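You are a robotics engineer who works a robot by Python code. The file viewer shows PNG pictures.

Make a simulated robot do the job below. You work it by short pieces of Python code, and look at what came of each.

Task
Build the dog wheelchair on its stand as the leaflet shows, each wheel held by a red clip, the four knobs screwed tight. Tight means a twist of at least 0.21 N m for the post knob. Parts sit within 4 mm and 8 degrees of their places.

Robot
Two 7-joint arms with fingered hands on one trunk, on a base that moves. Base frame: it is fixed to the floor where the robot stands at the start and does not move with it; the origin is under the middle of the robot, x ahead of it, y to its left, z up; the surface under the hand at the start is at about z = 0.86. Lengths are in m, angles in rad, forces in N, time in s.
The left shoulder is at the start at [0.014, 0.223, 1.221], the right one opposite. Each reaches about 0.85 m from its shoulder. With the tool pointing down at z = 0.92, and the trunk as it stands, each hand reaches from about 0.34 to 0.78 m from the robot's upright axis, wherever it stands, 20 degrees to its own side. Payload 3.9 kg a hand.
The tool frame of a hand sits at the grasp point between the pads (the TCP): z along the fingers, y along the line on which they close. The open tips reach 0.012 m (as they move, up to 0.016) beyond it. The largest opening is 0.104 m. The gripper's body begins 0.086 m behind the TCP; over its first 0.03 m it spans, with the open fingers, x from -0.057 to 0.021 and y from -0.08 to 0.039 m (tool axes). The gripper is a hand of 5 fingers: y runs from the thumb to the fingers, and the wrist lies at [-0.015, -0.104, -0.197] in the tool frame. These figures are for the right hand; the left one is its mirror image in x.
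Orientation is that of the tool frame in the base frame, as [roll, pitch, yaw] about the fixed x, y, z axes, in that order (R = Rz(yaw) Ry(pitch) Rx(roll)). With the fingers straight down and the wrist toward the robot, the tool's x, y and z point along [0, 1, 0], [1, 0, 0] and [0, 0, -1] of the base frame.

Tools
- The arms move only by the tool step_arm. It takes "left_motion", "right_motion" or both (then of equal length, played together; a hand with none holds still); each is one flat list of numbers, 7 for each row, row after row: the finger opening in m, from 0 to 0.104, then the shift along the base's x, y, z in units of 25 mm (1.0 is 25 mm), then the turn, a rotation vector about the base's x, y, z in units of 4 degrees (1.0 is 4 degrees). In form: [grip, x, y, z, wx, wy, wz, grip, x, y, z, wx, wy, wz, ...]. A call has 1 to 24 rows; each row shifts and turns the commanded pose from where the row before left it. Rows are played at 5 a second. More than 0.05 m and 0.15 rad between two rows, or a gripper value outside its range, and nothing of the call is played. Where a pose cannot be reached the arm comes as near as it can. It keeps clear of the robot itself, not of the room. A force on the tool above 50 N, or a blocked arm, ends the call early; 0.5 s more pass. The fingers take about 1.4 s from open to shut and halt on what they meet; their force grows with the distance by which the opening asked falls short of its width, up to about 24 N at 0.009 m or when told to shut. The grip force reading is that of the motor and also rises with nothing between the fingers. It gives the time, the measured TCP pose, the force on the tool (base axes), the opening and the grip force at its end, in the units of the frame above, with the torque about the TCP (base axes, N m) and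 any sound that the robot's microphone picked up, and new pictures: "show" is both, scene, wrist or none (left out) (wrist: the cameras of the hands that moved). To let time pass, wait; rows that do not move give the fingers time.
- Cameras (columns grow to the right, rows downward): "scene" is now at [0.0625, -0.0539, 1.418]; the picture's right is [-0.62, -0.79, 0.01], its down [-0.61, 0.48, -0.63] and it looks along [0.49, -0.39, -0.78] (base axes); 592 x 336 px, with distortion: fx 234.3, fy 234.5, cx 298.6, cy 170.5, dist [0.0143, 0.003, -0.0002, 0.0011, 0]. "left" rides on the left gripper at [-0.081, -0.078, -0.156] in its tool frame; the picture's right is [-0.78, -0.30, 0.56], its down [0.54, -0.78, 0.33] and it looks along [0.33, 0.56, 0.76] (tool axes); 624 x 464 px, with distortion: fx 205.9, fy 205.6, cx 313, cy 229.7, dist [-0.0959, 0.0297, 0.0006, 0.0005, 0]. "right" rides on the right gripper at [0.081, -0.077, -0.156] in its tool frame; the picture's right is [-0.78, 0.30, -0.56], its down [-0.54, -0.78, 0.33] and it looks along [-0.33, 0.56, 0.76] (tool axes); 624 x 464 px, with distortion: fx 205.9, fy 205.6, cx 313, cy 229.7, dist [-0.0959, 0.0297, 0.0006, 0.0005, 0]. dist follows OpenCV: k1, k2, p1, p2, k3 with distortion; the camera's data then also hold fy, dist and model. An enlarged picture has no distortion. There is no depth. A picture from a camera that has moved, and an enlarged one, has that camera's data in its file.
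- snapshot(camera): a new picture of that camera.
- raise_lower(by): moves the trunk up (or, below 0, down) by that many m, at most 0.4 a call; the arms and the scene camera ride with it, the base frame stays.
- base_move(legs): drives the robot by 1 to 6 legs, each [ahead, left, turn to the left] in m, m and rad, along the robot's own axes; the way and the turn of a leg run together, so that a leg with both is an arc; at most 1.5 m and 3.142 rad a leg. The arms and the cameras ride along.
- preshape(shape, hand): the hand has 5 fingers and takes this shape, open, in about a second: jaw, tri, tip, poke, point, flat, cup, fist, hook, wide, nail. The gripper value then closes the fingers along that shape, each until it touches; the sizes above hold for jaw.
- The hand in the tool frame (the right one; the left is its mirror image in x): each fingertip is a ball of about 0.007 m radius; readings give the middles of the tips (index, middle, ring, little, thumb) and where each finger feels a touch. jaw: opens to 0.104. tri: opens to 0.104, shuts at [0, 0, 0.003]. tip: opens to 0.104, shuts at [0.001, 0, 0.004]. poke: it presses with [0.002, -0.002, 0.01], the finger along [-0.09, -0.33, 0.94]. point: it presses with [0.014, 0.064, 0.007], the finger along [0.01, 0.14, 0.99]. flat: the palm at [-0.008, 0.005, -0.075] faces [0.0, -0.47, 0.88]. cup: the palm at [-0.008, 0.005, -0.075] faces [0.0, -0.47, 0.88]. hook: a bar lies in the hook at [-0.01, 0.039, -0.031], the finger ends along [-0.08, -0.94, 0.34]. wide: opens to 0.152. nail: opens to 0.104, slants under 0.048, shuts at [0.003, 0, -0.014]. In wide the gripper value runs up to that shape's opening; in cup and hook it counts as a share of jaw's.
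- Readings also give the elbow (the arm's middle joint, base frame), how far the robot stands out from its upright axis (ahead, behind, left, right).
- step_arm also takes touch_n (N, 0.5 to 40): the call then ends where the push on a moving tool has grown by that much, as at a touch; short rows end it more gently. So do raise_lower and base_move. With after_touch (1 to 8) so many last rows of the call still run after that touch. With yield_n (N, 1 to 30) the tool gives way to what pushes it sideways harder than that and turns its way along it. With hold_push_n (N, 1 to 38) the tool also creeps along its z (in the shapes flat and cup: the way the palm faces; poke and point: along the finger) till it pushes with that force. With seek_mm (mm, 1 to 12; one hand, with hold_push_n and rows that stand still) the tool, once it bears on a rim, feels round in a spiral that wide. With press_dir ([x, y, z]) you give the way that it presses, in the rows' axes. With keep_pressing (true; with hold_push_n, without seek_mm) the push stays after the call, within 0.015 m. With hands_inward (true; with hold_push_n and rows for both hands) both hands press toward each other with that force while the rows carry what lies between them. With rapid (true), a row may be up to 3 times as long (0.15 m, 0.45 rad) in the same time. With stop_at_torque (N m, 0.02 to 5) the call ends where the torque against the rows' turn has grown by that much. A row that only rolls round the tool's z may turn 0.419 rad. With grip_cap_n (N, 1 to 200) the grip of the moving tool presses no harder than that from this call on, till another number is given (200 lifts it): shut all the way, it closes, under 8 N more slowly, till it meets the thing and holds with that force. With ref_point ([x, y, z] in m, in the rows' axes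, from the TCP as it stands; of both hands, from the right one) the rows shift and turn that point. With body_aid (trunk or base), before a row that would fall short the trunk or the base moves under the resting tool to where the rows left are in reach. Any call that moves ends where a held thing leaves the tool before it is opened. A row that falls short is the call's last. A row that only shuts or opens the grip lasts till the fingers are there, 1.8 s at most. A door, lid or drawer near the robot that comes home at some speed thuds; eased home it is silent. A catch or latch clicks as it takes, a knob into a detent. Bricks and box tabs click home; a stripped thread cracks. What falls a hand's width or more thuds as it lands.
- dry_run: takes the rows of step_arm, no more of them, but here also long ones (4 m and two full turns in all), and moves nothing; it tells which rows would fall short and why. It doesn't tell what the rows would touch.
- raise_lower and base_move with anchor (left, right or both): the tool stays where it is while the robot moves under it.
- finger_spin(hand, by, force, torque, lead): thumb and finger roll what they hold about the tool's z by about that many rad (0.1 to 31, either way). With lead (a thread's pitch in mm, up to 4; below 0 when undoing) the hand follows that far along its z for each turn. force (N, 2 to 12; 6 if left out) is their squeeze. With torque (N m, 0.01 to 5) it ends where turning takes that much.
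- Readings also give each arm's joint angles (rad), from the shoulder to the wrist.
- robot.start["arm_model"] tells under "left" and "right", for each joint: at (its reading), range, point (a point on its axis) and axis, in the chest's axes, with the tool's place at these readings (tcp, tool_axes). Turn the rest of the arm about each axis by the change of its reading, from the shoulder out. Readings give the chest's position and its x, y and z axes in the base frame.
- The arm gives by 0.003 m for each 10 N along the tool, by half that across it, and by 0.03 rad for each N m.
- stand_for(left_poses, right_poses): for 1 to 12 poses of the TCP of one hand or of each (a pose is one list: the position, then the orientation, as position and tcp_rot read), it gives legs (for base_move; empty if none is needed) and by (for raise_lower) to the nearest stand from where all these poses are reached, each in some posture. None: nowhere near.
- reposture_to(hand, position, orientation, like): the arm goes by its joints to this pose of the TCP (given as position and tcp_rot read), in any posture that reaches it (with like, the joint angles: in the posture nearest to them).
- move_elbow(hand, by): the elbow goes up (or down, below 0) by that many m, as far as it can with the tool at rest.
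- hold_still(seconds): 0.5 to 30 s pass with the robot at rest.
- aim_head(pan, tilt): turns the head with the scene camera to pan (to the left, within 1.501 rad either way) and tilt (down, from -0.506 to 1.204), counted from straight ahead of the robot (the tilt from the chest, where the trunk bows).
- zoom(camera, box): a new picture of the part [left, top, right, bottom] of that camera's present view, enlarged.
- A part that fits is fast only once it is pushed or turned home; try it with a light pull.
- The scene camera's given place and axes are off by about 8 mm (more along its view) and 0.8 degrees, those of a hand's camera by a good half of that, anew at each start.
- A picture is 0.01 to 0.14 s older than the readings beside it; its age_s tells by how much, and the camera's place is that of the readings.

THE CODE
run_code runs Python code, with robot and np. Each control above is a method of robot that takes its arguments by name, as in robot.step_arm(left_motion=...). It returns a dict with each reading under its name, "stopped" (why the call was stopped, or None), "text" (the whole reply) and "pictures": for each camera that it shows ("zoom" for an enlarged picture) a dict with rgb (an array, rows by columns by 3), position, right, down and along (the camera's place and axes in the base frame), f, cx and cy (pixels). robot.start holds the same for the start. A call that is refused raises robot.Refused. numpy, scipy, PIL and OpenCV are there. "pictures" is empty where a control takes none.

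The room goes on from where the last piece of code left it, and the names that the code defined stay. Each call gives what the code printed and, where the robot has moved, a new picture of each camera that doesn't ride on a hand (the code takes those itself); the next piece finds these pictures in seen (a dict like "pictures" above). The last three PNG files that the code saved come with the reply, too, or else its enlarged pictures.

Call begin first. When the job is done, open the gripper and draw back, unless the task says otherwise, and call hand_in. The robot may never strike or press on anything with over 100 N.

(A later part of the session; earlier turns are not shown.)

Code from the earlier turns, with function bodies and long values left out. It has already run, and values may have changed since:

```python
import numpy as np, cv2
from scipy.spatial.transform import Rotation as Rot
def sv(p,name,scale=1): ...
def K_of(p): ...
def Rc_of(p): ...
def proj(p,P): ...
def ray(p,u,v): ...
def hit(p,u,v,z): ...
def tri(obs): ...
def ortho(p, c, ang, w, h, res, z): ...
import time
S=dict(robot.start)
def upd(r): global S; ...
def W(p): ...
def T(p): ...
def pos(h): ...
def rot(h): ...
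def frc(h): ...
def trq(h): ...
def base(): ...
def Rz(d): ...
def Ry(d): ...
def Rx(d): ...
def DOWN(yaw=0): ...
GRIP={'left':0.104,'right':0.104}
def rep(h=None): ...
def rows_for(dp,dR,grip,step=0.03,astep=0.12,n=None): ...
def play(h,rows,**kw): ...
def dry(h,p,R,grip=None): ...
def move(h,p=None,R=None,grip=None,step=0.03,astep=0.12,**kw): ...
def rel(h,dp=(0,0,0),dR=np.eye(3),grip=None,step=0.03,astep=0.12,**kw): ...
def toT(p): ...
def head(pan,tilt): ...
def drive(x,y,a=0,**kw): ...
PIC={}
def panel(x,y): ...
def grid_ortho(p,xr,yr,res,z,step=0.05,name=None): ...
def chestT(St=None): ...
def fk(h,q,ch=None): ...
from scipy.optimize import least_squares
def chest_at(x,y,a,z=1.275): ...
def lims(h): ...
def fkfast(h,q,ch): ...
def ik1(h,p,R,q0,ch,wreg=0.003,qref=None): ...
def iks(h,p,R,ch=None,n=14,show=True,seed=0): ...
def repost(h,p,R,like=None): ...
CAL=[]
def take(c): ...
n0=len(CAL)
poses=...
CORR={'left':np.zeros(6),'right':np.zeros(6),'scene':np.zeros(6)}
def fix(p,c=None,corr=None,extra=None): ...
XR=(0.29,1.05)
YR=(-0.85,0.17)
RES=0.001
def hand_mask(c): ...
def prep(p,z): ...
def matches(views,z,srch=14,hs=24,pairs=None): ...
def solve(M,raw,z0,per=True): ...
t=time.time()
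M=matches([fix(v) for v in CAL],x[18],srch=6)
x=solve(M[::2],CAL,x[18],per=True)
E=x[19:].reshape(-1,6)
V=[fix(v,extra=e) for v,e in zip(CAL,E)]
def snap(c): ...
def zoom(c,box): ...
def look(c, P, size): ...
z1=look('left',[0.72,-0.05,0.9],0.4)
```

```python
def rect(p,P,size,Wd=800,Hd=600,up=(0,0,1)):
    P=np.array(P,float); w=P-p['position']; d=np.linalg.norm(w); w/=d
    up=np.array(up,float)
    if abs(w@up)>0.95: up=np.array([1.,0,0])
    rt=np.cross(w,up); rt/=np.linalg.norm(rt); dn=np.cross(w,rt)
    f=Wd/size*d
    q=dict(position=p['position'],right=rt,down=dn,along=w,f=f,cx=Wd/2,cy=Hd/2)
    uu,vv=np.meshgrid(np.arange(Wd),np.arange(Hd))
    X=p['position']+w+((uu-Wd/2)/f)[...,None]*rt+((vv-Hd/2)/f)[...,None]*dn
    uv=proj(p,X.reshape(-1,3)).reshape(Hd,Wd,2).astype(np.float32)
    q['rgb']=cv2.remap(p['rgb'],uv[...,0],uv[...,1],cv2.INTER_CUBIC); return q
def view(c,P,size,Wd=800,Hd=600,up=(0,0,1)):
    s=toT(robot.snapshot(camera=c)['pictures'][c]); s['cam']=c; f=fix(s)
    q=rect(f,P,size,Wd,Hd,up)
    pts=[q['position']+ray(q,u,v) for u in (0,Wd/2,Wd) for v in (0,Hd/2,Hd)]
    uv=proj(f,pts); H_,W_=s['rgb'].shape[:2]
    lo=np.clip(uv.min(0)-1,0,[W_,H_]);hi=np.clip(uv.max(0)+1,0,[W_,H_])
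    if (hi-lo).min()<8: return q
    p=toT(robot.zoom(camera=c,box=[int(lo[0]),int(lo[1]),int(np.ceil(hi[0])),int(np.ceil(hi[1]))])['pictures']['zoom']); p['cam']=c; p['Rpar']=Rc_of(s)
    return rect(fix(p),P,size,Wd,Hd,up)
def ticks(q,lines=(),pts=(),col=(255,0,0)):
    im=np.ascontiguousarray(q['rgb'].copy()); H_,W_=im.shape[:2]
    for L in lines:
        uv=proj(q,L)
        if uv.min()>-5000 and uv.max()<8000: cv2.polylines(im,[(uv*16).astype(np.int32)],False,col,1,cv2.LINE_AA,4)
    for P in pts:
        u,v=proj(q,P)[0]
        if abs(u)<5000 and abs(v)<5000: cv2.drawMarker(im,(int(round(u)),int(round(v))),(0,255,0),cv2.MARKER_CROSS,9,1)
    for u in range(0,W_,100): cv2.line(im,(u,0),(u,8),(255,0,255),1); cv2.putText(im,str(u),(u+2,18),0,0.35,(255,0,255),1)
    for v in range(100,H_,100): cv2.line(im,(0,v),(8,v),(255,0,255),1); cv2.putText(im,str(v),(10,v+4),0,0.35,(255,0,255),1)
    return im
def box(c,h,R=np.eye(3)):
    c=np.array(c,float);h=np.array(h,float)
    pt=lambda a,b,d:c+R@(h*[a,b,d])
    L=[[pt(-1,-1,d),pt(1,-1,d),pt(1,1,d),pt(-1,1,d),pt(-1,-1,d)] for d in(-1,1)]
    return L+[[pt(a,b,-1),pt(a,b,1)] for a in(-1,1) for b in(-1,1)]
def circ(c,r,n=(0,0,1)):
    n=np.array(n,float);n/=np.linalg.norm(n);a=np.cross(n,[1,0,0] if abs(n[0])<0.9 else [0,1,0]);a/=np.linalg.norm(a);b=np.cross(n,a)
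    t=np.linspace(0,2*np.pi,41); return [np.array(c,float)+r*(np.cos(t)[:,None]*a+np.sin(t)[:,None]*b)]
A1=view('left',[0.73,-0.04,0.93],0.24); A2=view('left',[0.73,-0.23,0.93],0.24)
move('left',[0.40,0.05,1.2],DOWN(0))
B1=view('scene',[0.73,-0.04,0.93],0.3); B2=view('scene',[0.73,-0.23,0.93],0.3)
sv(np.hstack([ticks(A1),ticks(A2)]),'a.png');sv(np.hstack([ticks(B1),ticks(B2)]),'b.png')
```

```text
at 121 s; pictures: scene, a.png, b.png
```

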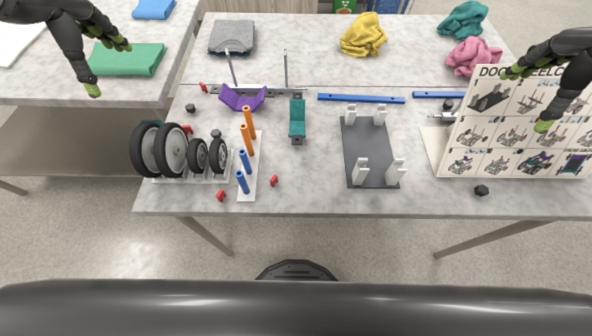

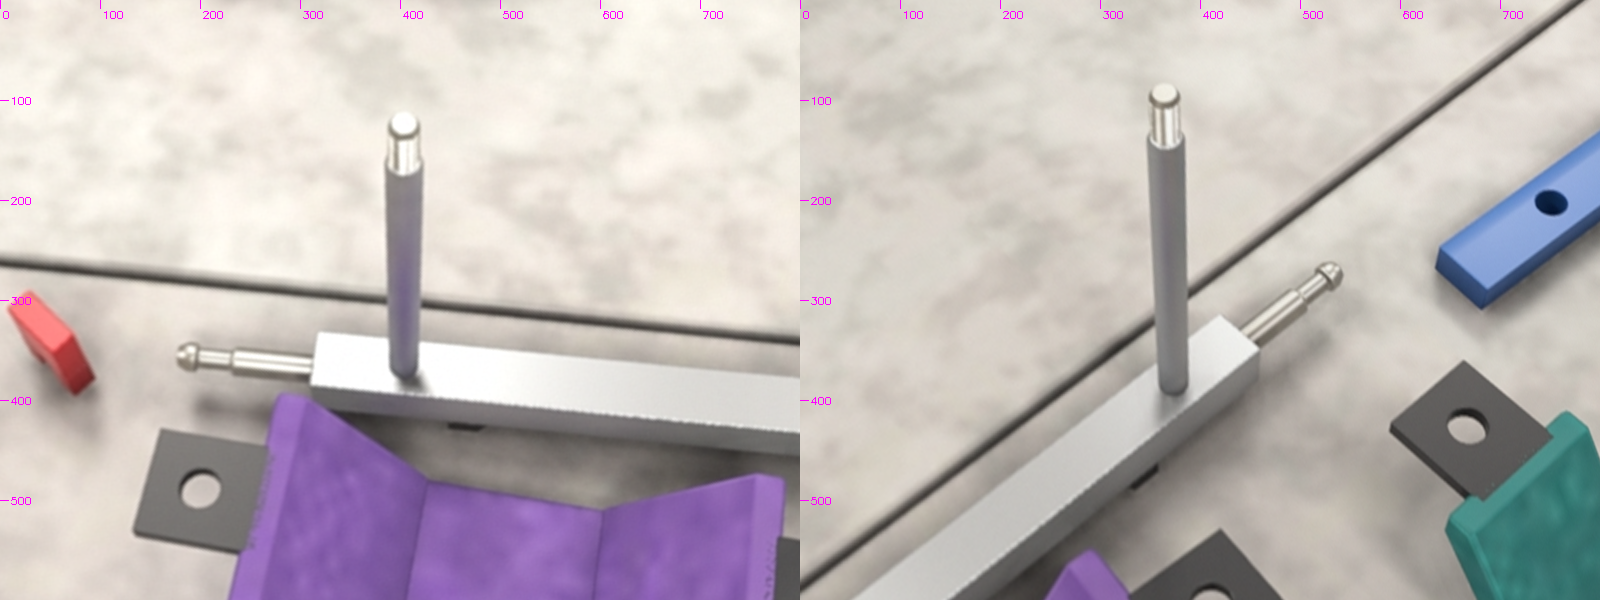

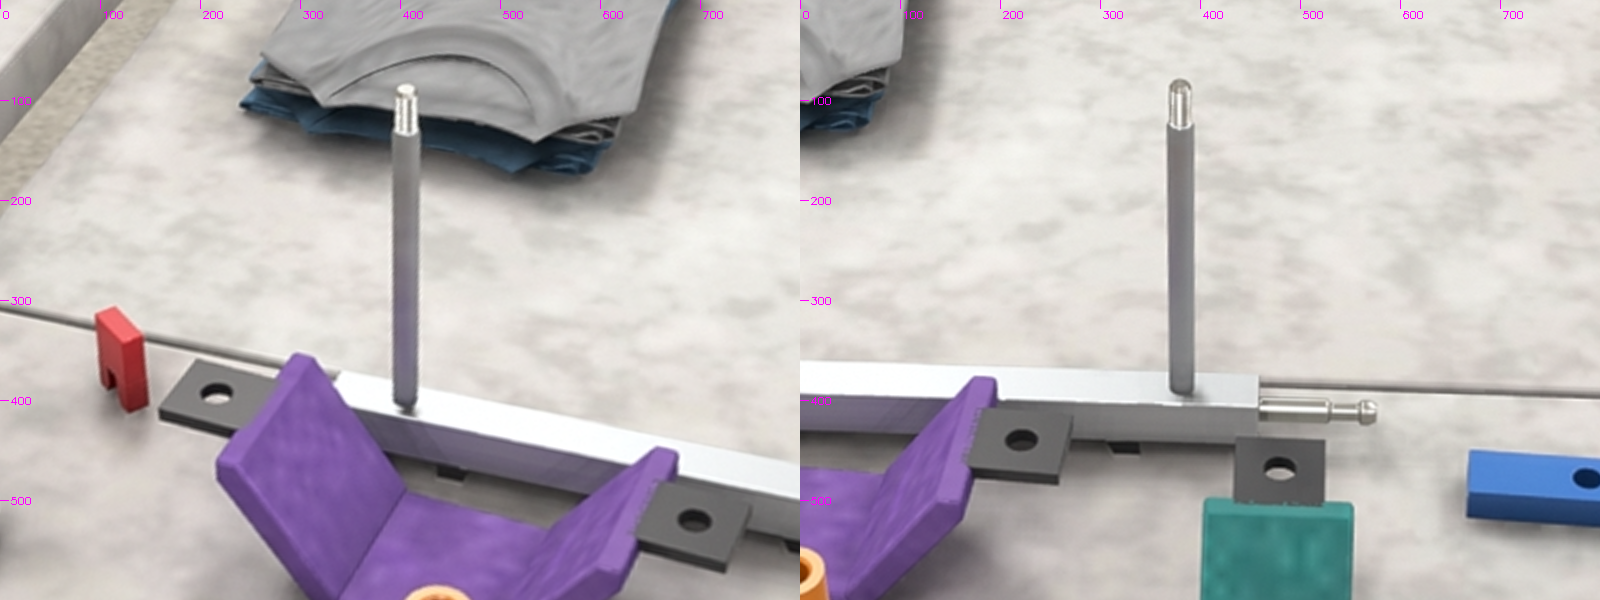

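```python
def TT(nm,*obs):
    X,e=tri(obs); print(nm,X.round(4),np.round(e,1)); return X
TT('postL top',(A1,403,124),(B1,406,90)); TT('postL shoulder',(A1,404,166),(B1,406,130)); TT('postL foot',(A1,404,367),(B1,406,402))
TT('postR top',(A2,364,94),(B2,380,84)); TT('postR foot',(A2,373,384),(B2,382,388))
TT('barR front top',(A2,459,347),(B2,458,402)); TT('barR back top',(A2,421,314),(B2,458,375)); TT('barR front bot',(A2,456,381),(B2,457,438))
TT('stubR ball',(A2,529,275),(B2,567,411)); TT('stubR shoulder',(A2,499,299),(B2,529,410))
TT('barL back top',(A1,319,332),(B1,339,372))
TT('purple holeL',(A1,200,488),(B1,216,392)); TT('teal hole far',(A2,668,426),(B2,479,467))
TT('rail1 hole',(A2,751,202),(B2,786,478));TT('rail1 corner',(A2,683,291),(B2,668,484))
TT('clipA top back',(A1,29,291),(B1,114,306));TT('clipA bottom',(A1,95,380),(B1,148,404))
TT('foot',(A2,333,492),(B2,313,454))
move('right',[0.50,-0.50,1.12],DOWN(10))
C1=view('right',[0.39,-0.48,0.94],0.2); C2=view('right',[0.61,-0.48,0.92],0.2)
move('right',[0.36,-0.64,1.19],DOWN(0))
D1=view('scene',[0.39,-0.48,0.94],0.2); D2=view('scene',[0.61,-0.48,0.92],0.2)
sv(np.hstack([ticks(C1),ticks(C2)]),'a.png');sv(np.hstack([ticks(D1),ticks(D2)]),'b.png')
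```

```text
postL top [ 0.7319 -0.041   1.0212] [2.3 1.6]
postL shoulder [ 0.7297 -0.0417  1.0059] [2.7 1.9]
postL foot [ 0.7307 -0.0417  0.8804] [1.5 1.3]
postR top [ 0.7353 -0.2227  1.0227] [1.2 0.8]
postR foot [ 0.7351 -0.2227  0.8819] [0.4 0.4]
barR front top [ 0.7264 -0.2527  0.884 ] [0.1 0.1]
barR back top [ 0.7447 -0.2521  0.8825] [1.3 1.1]
barR front bot [ 0.7259 -0.252   0.865 ] [2.6 2.2]
stubR ball [ 0.7364 -0.2952  0.8737] [1.1 0.9]
stubR shoulder [ 0.7359 -0.2804  0.8737] [1.1 1. ]
barL back top [ 0.7391 -0.0113  0.881 ] [0.1 0.1]
purple holeL [0.6672 0.0092 0.9203] [1.9 1.5]
teal hole far [ 0.65   -0.2636  0.9208] [0.5 0.4]
rail1 hole [ 0.7075 -0.3791  0.8711] [2.5 2.4]
rail1 corner [ 0.698  -0.3331  0.8719] [2.5 2.3]
clipA top back [0.7366 0.0846 0.8912] [1.8 1.5]
clipA bottom [0.7218 0.0654 0.8571] [1.9 1.6]
foot [ 0.7248 -0.196   0.8546] [0. 0.]
at 126 s; pictures: scene, a.png, b.png
```

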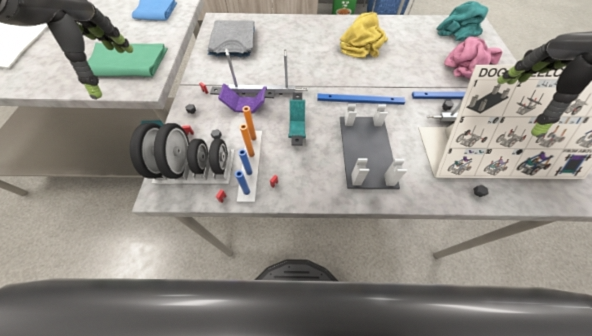

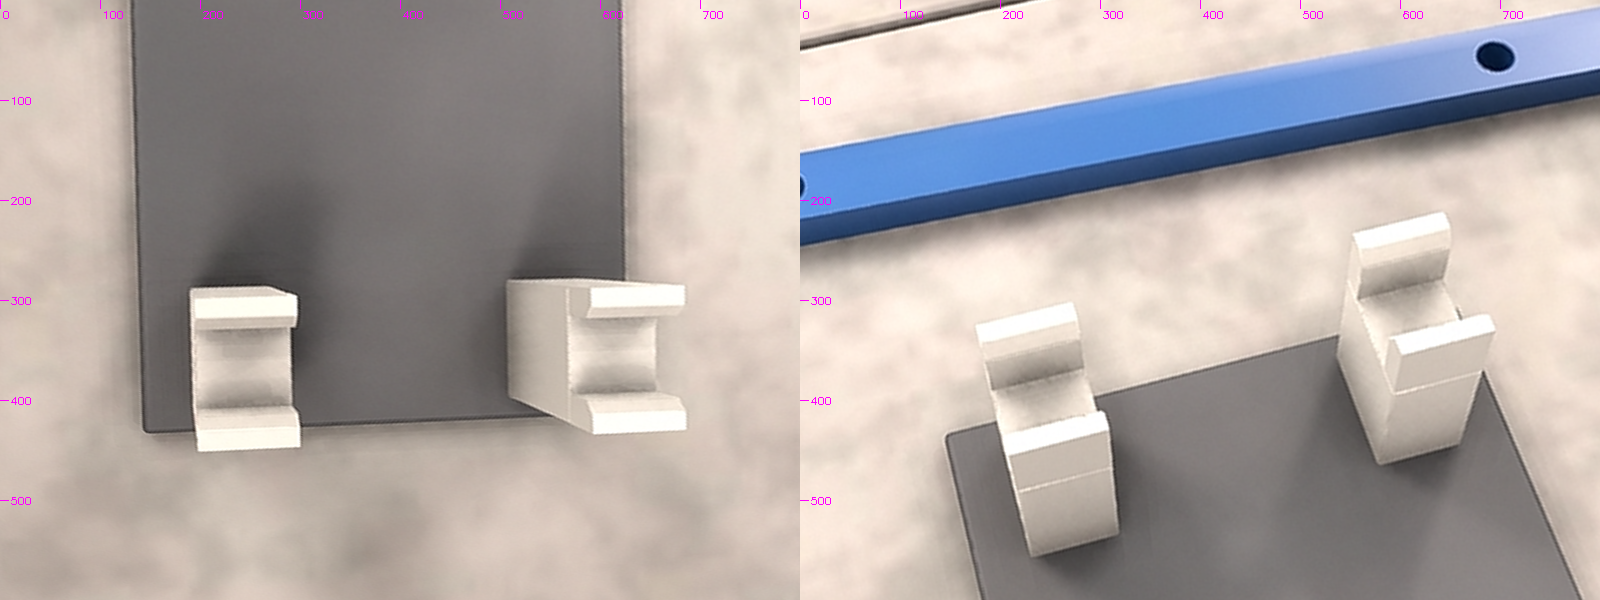

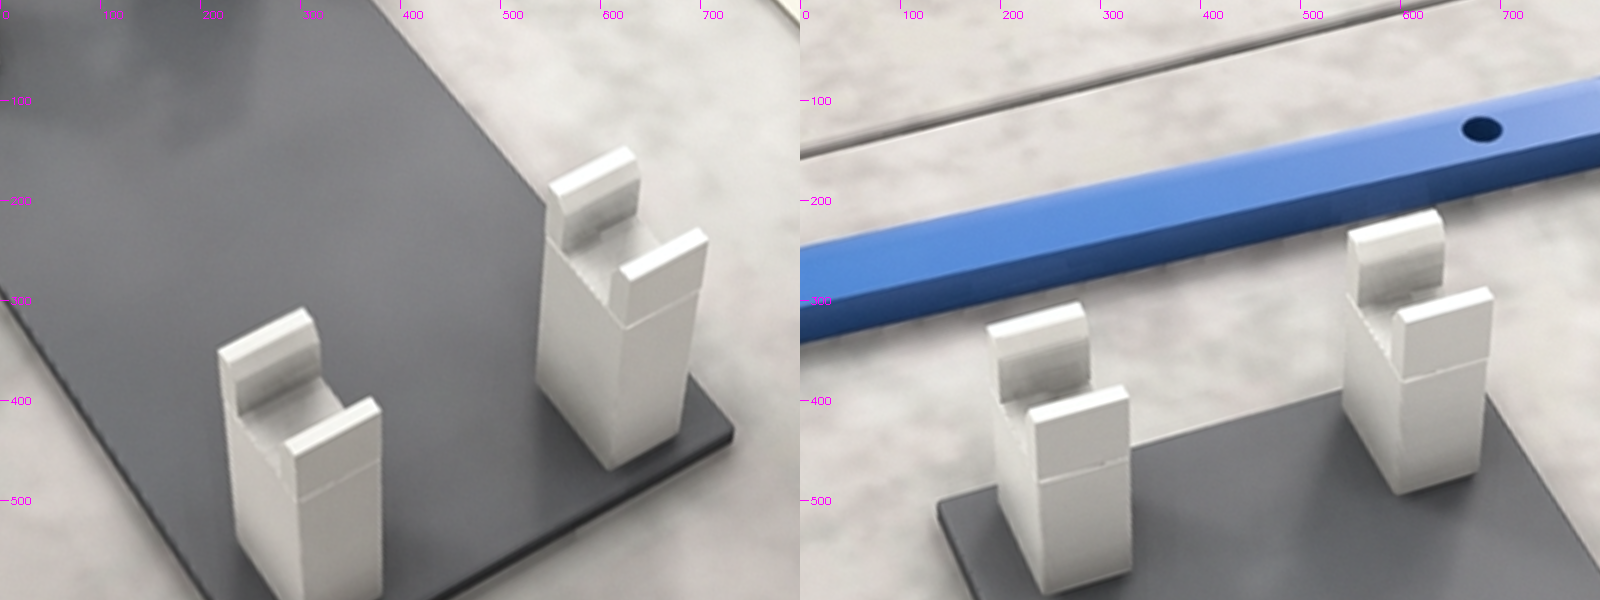

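```python
a=TT('nL front-left top',(C1,198,451),(D1,296,456));b=TT('nL front-right top',(C1,300,446),(D1,381,406))
c=TT('nL back-left top',(C1,194,298),(D1,218,349));d=TT('nL back-right top',(C1,296,294),(D1,305,307))
e=TT('nR fl top',(C1,593,434),(D1,630,280));f=TT('nR fr top',(C1,686,429),(D1,709,237))
g=TT('nR bl top',(C1,591,288),(D1,549,184));h_=TT('nR br top',(C1,684,285),(D1,627,145))
TT('nR floor fl',(C1,569,419),(D1,626,329))
i=TT('fL fl top',(C2,211,456),(D2,234,421));j=TT('fL fr',(C2,309,431),(D2,329,398));k=TT('fL bl',(C2,176,325),(D2,187,326));l=TT('fL br',(C2,273,302),(D2,280,302))
m=TT('fR fl',(C2,600,355),(D2,604,320));n=TT('fR fr',(C2,695,330),(D2,693,297));o=TT('fR bl',(C2,552,233),(D2,546,231));q=TT('fR br',(C2,646,211),(D2,637,208))
TT('fL floor fl',(C2,219,491),(D2,238,482));TT('fL base fl',(C2,231,556),(D2,244,595));TT('plate bl',(C2,146,436),(D2,138,501))
TT('rail hole',(C2,696,56),(D2,682,129))
near=(a+b+c+d+e+f+g+h_)/8; far=(i+j+k+l+m+n+o+q)/8
print(near,far,np.degrees(np.arctan2(*(far-near)[[1,0]])),np.linalg.norm((far-near)[:2]))
print((a+b+c+d-e-f-g-h_)/4,(i+j+k+l-m-n-o-q)/4)
```

```text
nL front-left top [ 0.3551 -0.4301  0.9538] [2.3 2.3]
nL front-right top [ 0.356  -0.4539  0.9554] [1.8 1.8]
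nL back-left top [ 0.3912 -0.4293  0.9541] [1.7 1.7]
nL back-right top [ 0.3919 -0.4534  0.9533] [2.7 2.6]
nR fl top [ 0.3572 -0.5259  0.9542] [0.3 0.3]
nR fr top [ 0.358  -0.5498  0.9546] [0.6 0.6]
nR bl top [ 0.3931 -0.5254  0.9537] [0.8 0.8]
nR br top [ 0.3938 -0.5495  0.9535] [0.8 0.8]
nR floor fl [ 0.3581 -0.5267  0.9319] [1.7 1.8]
fL fl top [ 0.5758 -0.4257  0.928 ] [0.2 0.2]
fL fr [ 0.5765 -0.4495  0.927 ] [1.5 1.5]
fL bl [ 0.6129 -0.425   0.9265] [2.4 2.4]
fL br [ 0.6134 -0.4492  0.9263] [2.1 2.1]
fR fl [ 0.5779 -0.5212  0.9283] [0.9 0.9]
fR fr [ 0.5794 -0.5459  0.9269] [0.1 0.1]
fR bl [ 0.616  -0.5214  0.9256] [0.5 0.4]
fR br [ 0.6162 -0.5465  0.9255] [0.4 0.4]
fL floor fl [ 0.5768 -0.426   0.9062] [1.3 1.3]
fL base fl [ 0.5764 -0.4257  0.8661] [2.5 2.6]
plate bl [ 0.6174 -0.4103  0.8652] [2.1 2.3]
rail hole [ 0.7033 -0.6011  0.8679] [0.5 0.5]
[ 0.37453897 -0.48967077  0.95407772] [ 0.59602262 -0.48554544  0.92675933] 1.0670614464519317 0.22152206060645224
[-0.0019822   0.09597132  0.00018076] [-0.00269989  0.09640675  0.00037191]
at 126 s; pictures: none, as the robot has not moved
```

```python
Rfix=Rz(-1.2)
def conv(p):
    q=dict(p)
    for k in ['position','right','down','along']: q[k]=Rfix@p[k]
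    if 'Rpar' in q: q['Rpar']=Rfix@q['Rpar']
    return q
th=np.radians(-21.2); RT=Rot.from_euler('z',th).as_matrix()
V=[conv(v) for v in V]; CAL=[conv(v) for v in CAL]; PIC={k:conv(v) for k,v in PIC.items()}
A1,A2,B1,B2,C1,C2,D1,D2=[conv(v) for v in (A1,A2,B1,B2,C1,C2,D1,D2)]
NEAR=Rfix@near; FAR=Rfix@far; print(NEAR,FAR)
r1=fix(PIC['r1'],'right')
tgt=[0.61,-0.87,0.95]
E1=rect(r1,tgt,0.45); E2=rect(V[17],tgt,0.45); E3=rect(V[18],tgt,0.45); E4=rect(V[21],tgt,0.45)
sv(np.hstack([ticks(E1),ticks(E2)]),'a.png');sv(np.hstack([ticks(E3),ticks(E4)]),'b.png')
```

```text
[ 0.36420194 -0.49740713  0.95407772] [ 0.58572341 -0.49792111  0.92675933]
at 126 s; pictures: a.png, b.png
```

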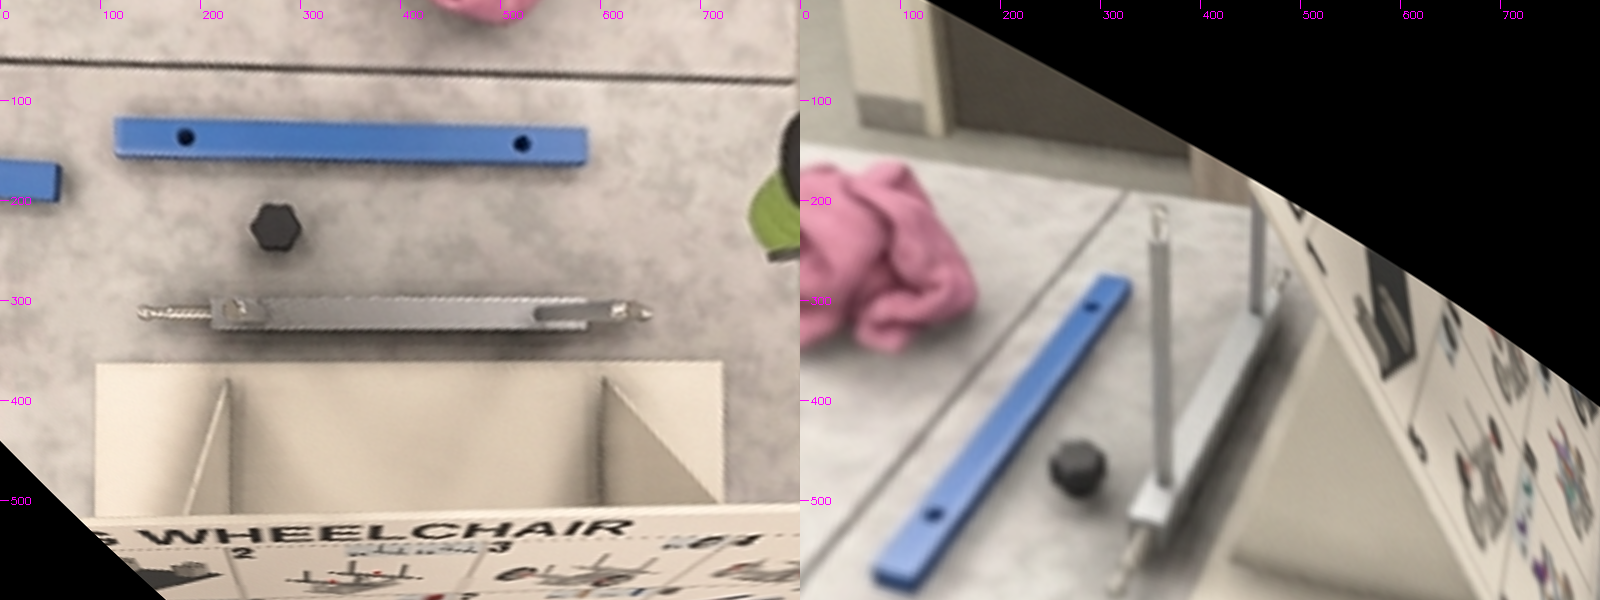

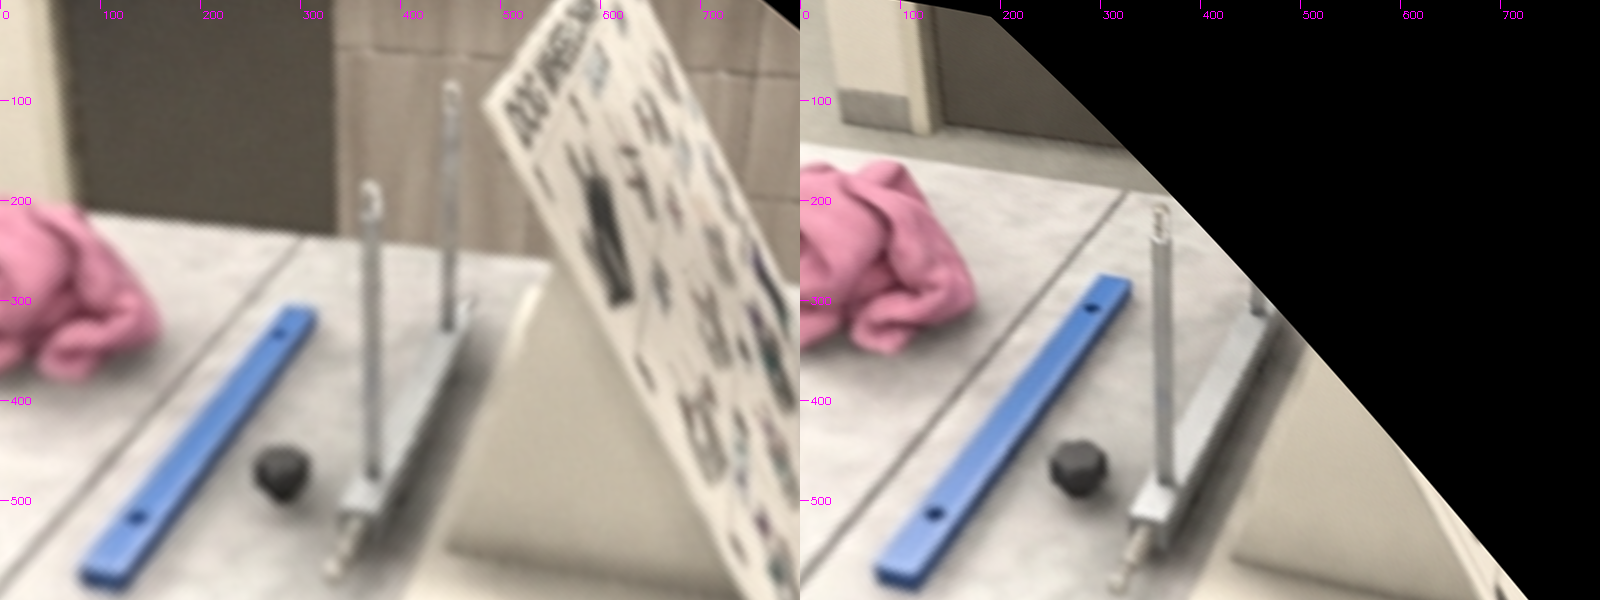

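```python
TT('post1 top',(E1,232,306),(E2,360,207),(E3,372,184));TT('post2 top',(E1,622,310),(E3,452,83))
TT('post2 foot',(E1,540,314),(E3,448,328),(E2,457,311))
TT('hole1',(E1,185,137),(E2,134,513),(E3,137,517));TT('hole2',(E1,522,144),(E2,291,307),(E3,278,333))
TT('knob',(E1,275,226),(E2,279,455),(E3,283,458))
TT('ball',(E1,144,312),(E3,333,570),(E4,318,583))
for u,v in [(95,362),(723,362),(228,378),(604,377)]: print(hit(E1,u,v,0.863).round(3))
print(Rfix@[0.5565,-0.672,1.12],Rfix@[0.5565,-1.095,1.12],Rfix@[0.40,-0.672,0.86])
for nm,P in dict(pL=[0.7312,-0.0414,1.022],pR=[0.7352,-0.2227,1.022],ph=[0.6672,0.0092,0.92]).items(): print(nm,Rfix@P)
```

```text
post1 top [ 0.6031 -0.7879  1.0491] [3.  1.7 2.3]
post2 top [ 0.6025 -0.9619  1.0508] [0.6 0.5]
post2 foot [ 0.6029 -0.9667  0.8867] [0.3 0.5 0.7]
hole1 [ 0.716  -0.7385  0.8736] [1.  1.1 0.6]
hole2 [ 0.717  -0.9586  0.8725] [0.6 0.4 0.8]
knob [ 0.6573 -0.7968  0.8831] [2.5 1.5 1.4]
ball [ 0.6028 -0.7148  0.8784] [2.1 0.7 2.3]
[ 0.572 -0.681  0.863]
[ 0.57  -1.101  0.863]
[ 0.561 -0.765  0.863]
[ 0.561 -1.017  0.863]
[ 0.54230464 -0.68350708  1.12      ] [ 0.533446   -1.10641431  1.12      ] [ 0.38583897 -0.68022959  0.86      ]
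pL [ 0.73017262 -0.05670402  1.022     ]
pR [ 0.73037488 -0.23804803  1.022     ]
ph [ 0.66724634 -0.0047748   0.92      ]
at 126 s; pictures: none, as the robot has not moved
```

```python
def shape(h,s):
    r=upd(robot.preshape(shape=s,hand=h)); GRIP[h]=0.152 if s=='wide' else 0.104; return r
def grip(h,g,**kw):
    GRIP[h]=g; return play(h,[[float(g),0,0,0,0,0,0]],**kw)
move('left',[0.38,0.05,1.24],DOWN(0))
move('right',[0.45,-0.45,1.2],DOWN(70)); rep('right')
head(-0.4,0.5)
ims=[]
for s in ['jaw','tri','tip']:
    shape('right',s); print(s,S['right_fingertips'])
    for g in [0.045,0.018]:
        grip('right',g); print(g,S['right_finger_gap'],S['right_fingertips'])
        ims.append(ticks(view('scene',pos('right')+[0,0,0.06],0.24,520,520),pts=[pos('right')]))
sv(np.vstack([np.hstack(ims[0::2]),np.hstack(ims[1::2])]),'a.png')
```

```text
right p [ 0.4529 -0.4497  1.1991] y [ 0.345  0.938 -0.003] z [ 0.002 -0.003 -1.   ] F [-0.6 -0.6  0.3] M [-0.    0.01  0.  ] gap 0.1039 gf 0.0 el [ 0.22 -0.74  1.29]
{"right joints allow a turn about the tool's z of": [3.665, -2.269]}
jaw [[0.0051, 0.0582, 0.003], [-0.0106, 0.0595, 0.0044], [-0.0282, 0.0594, 0.0007], [-0.0432, 0.0571, -0.0192], [0.0004, -0.0592, 0.0016]]
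0.045 0.0436 [[0.0065, 0.0291, 0.0036], [-0.0104, 0.0291, 0.0041], [-0.0269, 0.0295, 0.0008], [-0.0416, 0.0329, -0.0121], [0.0, -0.0294, 0.0024]]
0.018 0.0185 [[0.0058, 0.0161, 0.0036], [-0.012, 0.0156, 0.0044], [-0.0268, 0.017, 0.0001], [-0.0423, 0.0192, -0.0123], [-0.0002, -0.0163, 0.003]]
tri [[0.0077, 0.0561, 0.0042], [-0.0086, 0.0582, 0.0041], [-0.0246, -0.0077, -0.0499], [-0.0365, -0.0101, -0.0562], [-0.0004, -0.0588, 0.0016]]
0.045 0.0438 [[0.0078, 0.029, 0.004], [-0.0084, 0.0289, 0.0031], [-0.0247, -0.0069, -0.0546], [-0.0358, -0.0081, -0.0621], [-0.0002, -0.0288, 0.0033]]
0.018 0.0161 [[0.0083, 0.0137, 0.0044], [-0.0092, 0.0135, 0.0032], [-0.0249, -0.0073, -0.0558], [-0.0358, -0.0081, -0.0621], [0.0, -0.0124, 0.0022]]
tip [[0.0009, 0.0581, 0.0026], [-0.0084, -0.0038, -0.0451], [-0.0249, -0.0073, -0.0558], [-0.0358, -0.0081, -0.0621], [0.0004, -0.0593, 0.0018]]
0.045 0.0439 [[0.0002, 0.03, 0.0041], [-0.0101, -0.0045, -0.047], [-0.0246, -0.007, -0.0548], [-0.0358, -0.0081, -0.0621], [0.0001, -0.0302, 0.0026]]
0.018 0.0198 [[-0.0005, 0.0157, 0.0027], [-0.0101, -0.0045, -0.047], [-0.0254, -0.0072, -0.0569], [-0.0376, -0.0083, -0.0619], [0.0, -0.0167, 0.002]]
at 145 s; pictures: scene, a.png
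```

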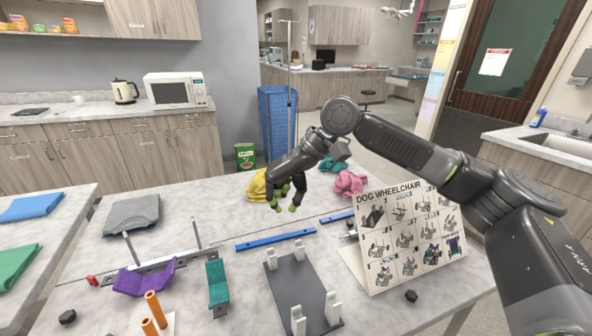

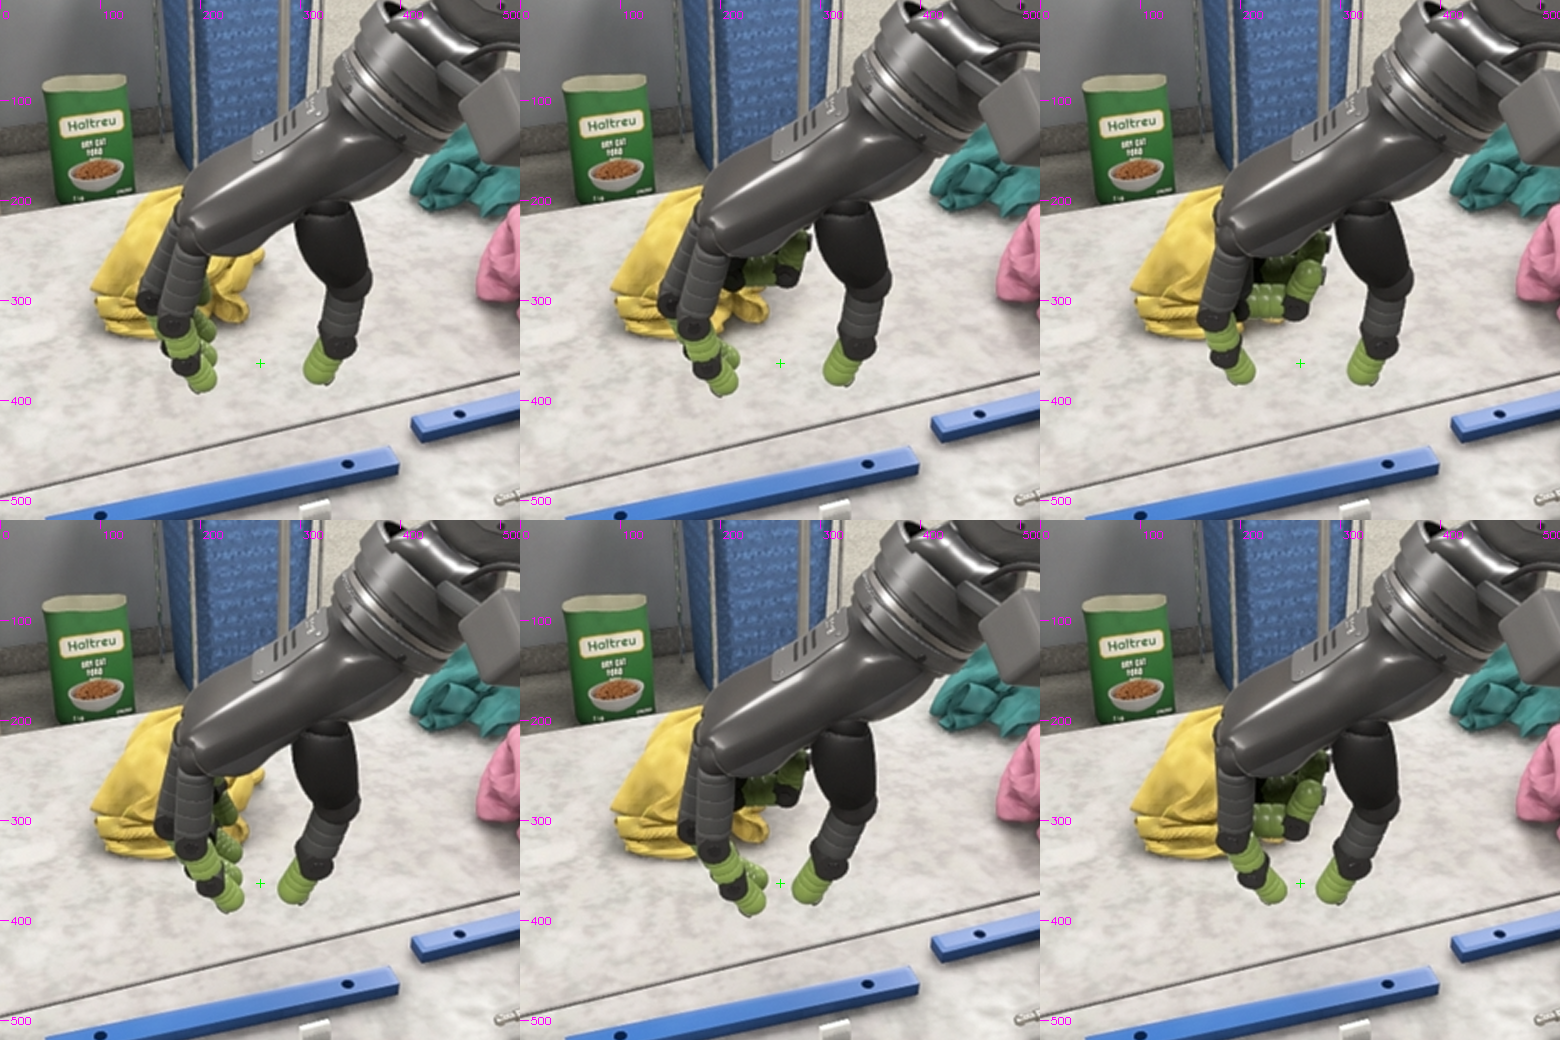

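```python
shape('right','tri')
move('right',[0.40,-0.47,1.25],DOWN(60)); rep(); print(S['right_joint angles'],S['stands out'])
r=drive(-0.1,-1.0,0)
p=head(-1.0,0.7); sv(p,'a.png',2)
grid_ortho(fix(toT(S['pictures']['scene']),'scene'),(-0.8,1.6),(-2.8,-0.8),0.0025,0.0,step=0.2,name='b.png')
```

```text
left p [0.3807 0.0499 1.2398] y [ 1.     0.    -0.008] z [-0.008 -0.    -1.   ] F [ 0.3 -0.7  0.6] M [-0.02 -0.04 -0.04] gap 0.1035 gf 0.1 el [0.1  0.26 1.29]
right p [ 0.398  -0.47    1.2515] y [0.497 0.868 0.002] z [-0.     0.002 -1.   ] F [-0.4  0.3  0.7] M [ 0.02 -0.02 -0.01] gap 0.097 gf 0.0 el [ 0.18 -0.77  1.31]
{"right joints allow a turn about the tool's z of": [3.491, -2.618]}
[1.679, 1.014, -1.145, 1.885, 1.88, -1.398, -0.108] [0.474, 0.298, 0.611, 0.566]
base [-0.1   -1.001 -0.007] None
at 153 s; pictures: scene, a.png, b.png
```

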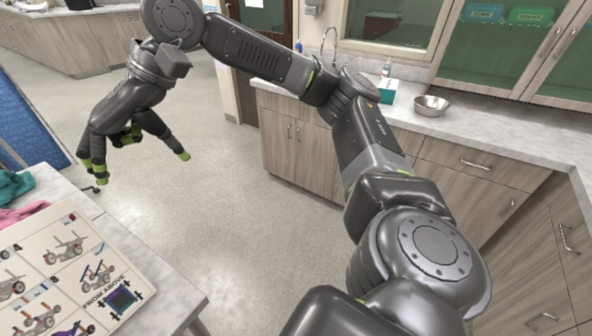

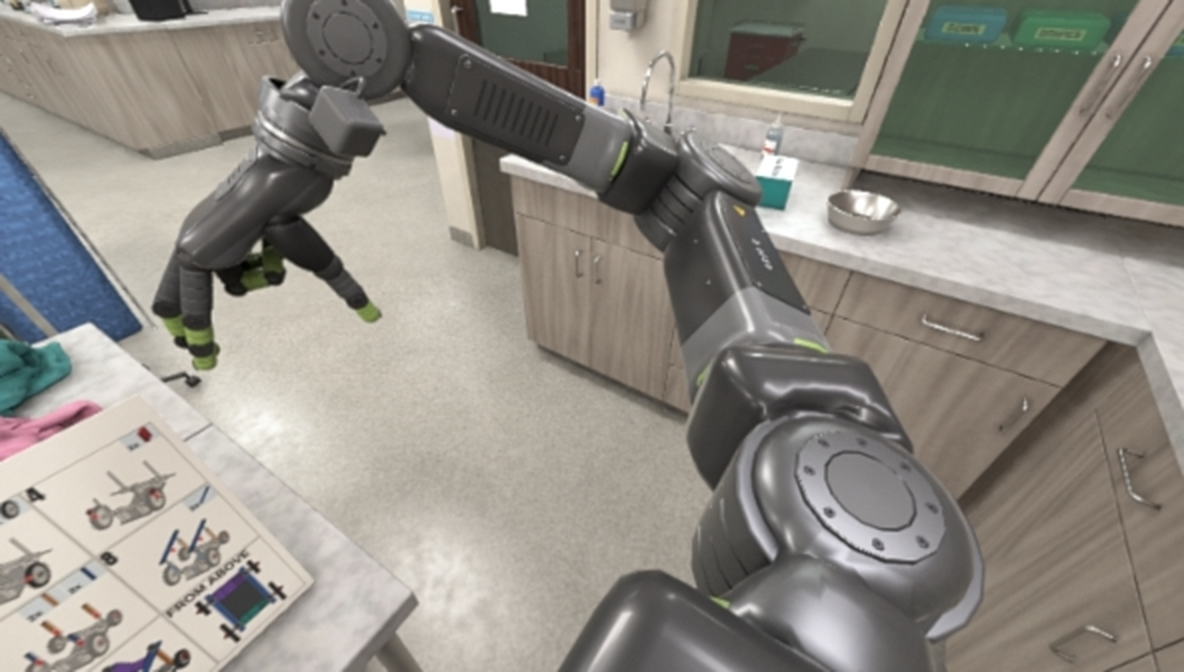

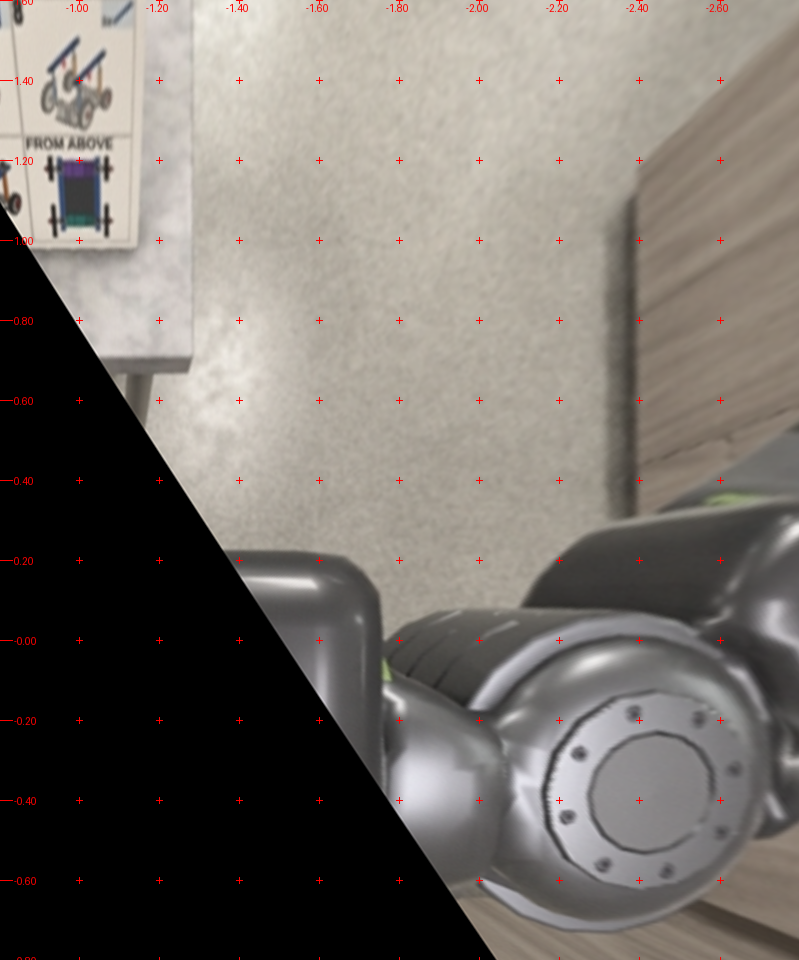

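```python
r=drive(-0.1,-1.62,0)
r=drive(0.62,-1.62,90)
rep()
head(0,0.85)
p=snap('scene'); sv(p,'a.png',2)
```

```text
base [-0.102 -1.623 -0.011] None
base [ 0.619 -1.622  1.557] None
left p [ 0.2872 -1.2277  1.2399] y [ 0.005  1.    -0.008] z [ 0.001 -0.008 -1.   ] F [-0.5 -0.2  0.6] M [ 0.03 -0.01  0.01] gap 0.1035 gf 0.0 el [ 0.08 -1.51  1.29]
right p [ 0.8063 -1.2124  1.2517] y [-0.866  0.5   -0.001] z [-0.    -0.002 -1.   ] F [ 0.1  0.1 -0.2] M [ 0.01 -0.02  0.01] gap 0.097 gf 0.1 el [ 1.11 -1.43  1.31]
at 169 s; pictures: scene, a.png
```

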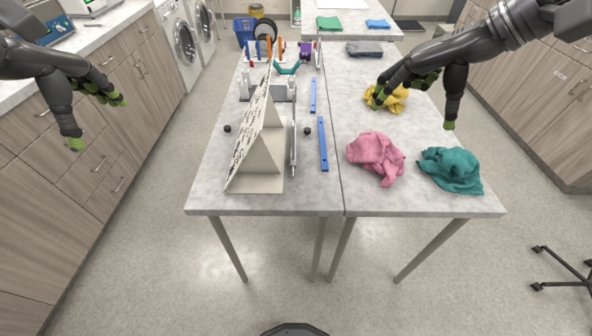

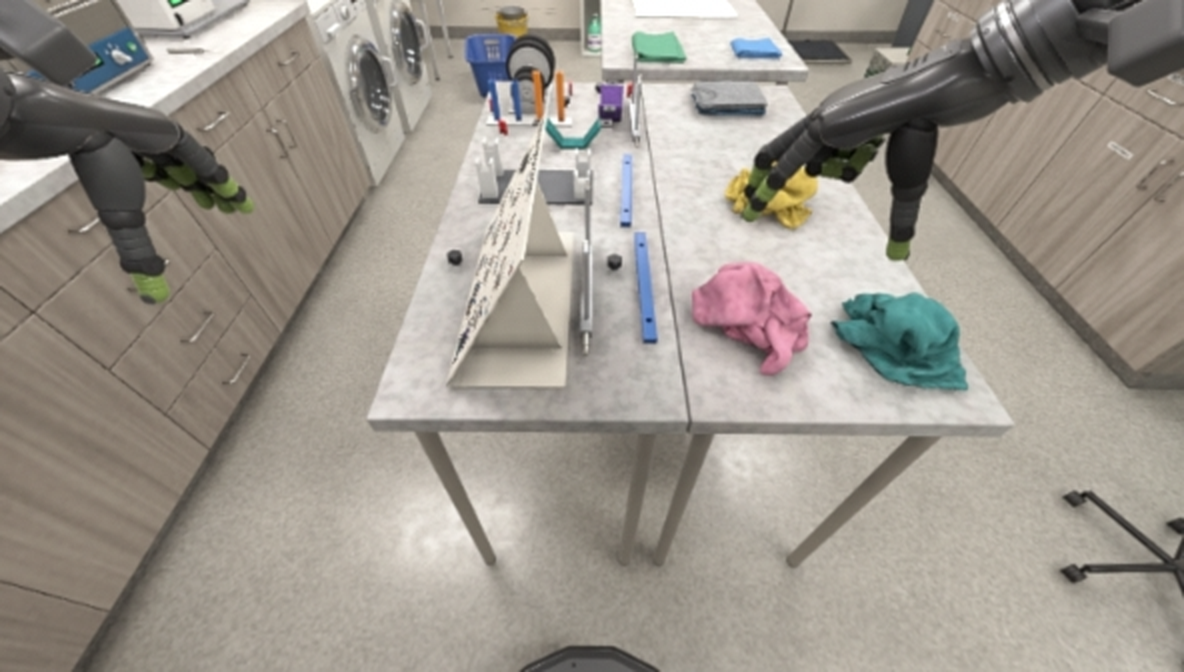

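```python
for u,v in [(490,563),(626,562),(660,562),(793,566)]: print(hit(p,u/2,v/2,0).round(3))
for u,v in [(368,420),(690,424)]: print(hit(p,u/2,v/2,0.86).round(3))
print(hit(p,296,323,0.2),hit(p,296,323,0.3))
for z in (1.275,1.18):
  print(z); o=iks('right',[0.603,-0.876,0.877],DOWN(180),ch=chest_at(0.51,-1.43,90,z),n=8)
r=drive(0.51,-1.45,90); rep()
```

```text
[ 0.317 -1.125  0.   ]
[ 0.72 -1.12  0.  ]
[ 0.821 -1.119  0.   ]
[ 1.214 -1.126  0.   ]
[ 0.274 -1.166  0.86 ]
[ 0.765 -1.168  0.86 ]
[ 0.62003318 -1.35903697  0.2       ] [ 0.61966714 -1.37362242  0.3       ]
1.275
m 0.67 [ 0.96  0.27 -0.86  0.83 -1.72  1.31  1.84] el [ 0.8  -1.15  1.1 ] wr [ 0.71 -0.86  1.07]
m 0.66 [ 0.95  0.25 -0.81  0.83 -1.76  1.33  1.84] el [ 0.8  -1.15  1.1 ] wr [ 0.71 -0.86  1.07]
m 0.21 [ 1.5   0.25 -2.35  0.83 -0.19  0.84  1.47] el [ 0.8  -1.1   1.24] wr [ 0.71 -0.86  1.07]
m 0.04 [ 0.97 -0.36  0.89  0.83 -0.26 -1.69 -1.87] el [ 0.63 -1.15  1.11] wr [ 0.71 -0.86  1.07]
1.18
m 0.75 [ 1.21  0.43 -1.21  1.04 -1.39  1.26  2.03] el [ 0.85 -1.13  1.08] wr [ 0.71 -0.86  1.07]
m 0.55 [ 1.04  0.32 -0.79  1.04 -1.73  1.46  2.03] el [ 0.82 -1.14  1.03] wr [ 0.71 -0.86  1.07]
m 0.08 [ 0.94 -0.28  0.46  1.04  0.12 -1.93 -1.59] el [ 0.65 -1.15  1.01] wr [ 0.71 -0.86  1.07]
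m 0.00 [ 1.79  0.24 -2.56  1.04  0.04  0.85  1.47] el [ 0.8  -1.1   1.24] wr [ 0.71 -0.86  1.07]
base [ 0.501 -1.447  1.573] None
left p [ 0.1705 -1.0582  1.2379] y [-0.007  1.    -0.009] z [-0.001 -0.009 -1.   ] F [-0.1 -0.4  0.2] M [-0.05  0.    0.02] gap 0.1035 gf 0.1 el [-0.04 -1.35  1.29]
right p [ 0.6903 -1.037   1.2504] y [-0.874  0.487 -0.002] z [-0.001 -0.004 -1.   ] F [-0.1  0.2  0.4] M [ 0.02  0.02 -0.02] gap 0.097 gf 0.0 el [ 1.   -1.25  1.31]
at 174 s; pictures: scene
```

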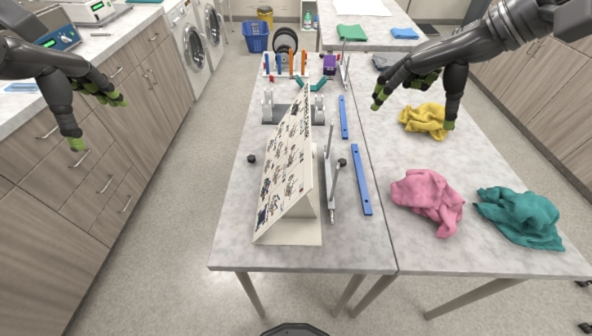

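```python
r=drive(0.51,-1.40,90)
print(dry('right',[0.66,-0.876,1.12],DOWN(180)))
move('right',[0.68,-0.90,1.2],DOWN(180),grip=0.045)
move('right',[0.66,-0.876,1.08],DOWN(180)); rep('right'); print(S['right_joint angles'])
def axle_model(c,yaw,hp):
    R=Rz(yaw);c=np.array(c,float);L=box(c,[0.009,0.121,0.009],R)
    for s in(-1,1):
        L+=[[c+R@[0,s*0.0905,0.009],c+R@[0,s*0.0905,0.009+hp]],[c+R@[0,s*0.121,0],c+R@[0,s*0.166,0]]]
        L+=circ(c+R@[0,s*0.0905,0.009+hp],0.004)+circ(c+R@[0,s*0.0905,0.009],0.005)
    return L
m=axle_model([0.603,-0.877,0.874],0,0.167)
F1=view('right',[0.603,-0.93,0.92],0.36,up=(1,0,0)); F2=view('scene',[0.603,-0.877,0.95],0.4)
sv(np.hstack([ticks(F1,m),ticks(F2,m)]),'a.png')
```

```text
base [ 0.512 -1.401  1.572] None
every row is in reach
right fingertips at the last pose, as now bent (base frame): [[0.238, -1.045, 1.118], [0.245, -1.029, 1.117], [0.312, -1.038, 1.177], [0.317, -1.027, 1.183], [0.351, -1.08, 1.119]]
right p [ 0.6617 -0.8774  1.0796] y [-1.    -0.002  0.002] z [-0.002  0.001 -1.   ] F [ 0.3 -0.6 -1. ] M [ 0.02 -0.02 -0.02] gap 0.0445 gf 0.0 el [ 0.92 -1.12  1.23]
{"right joints allow a turn about the tool's z of": [4.014, -1.745]}
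[1.374, 0.651, -1.23, 1.293, 1.89, -1.365, -0.986]
at 182 s; pictures: scene, a.png
```

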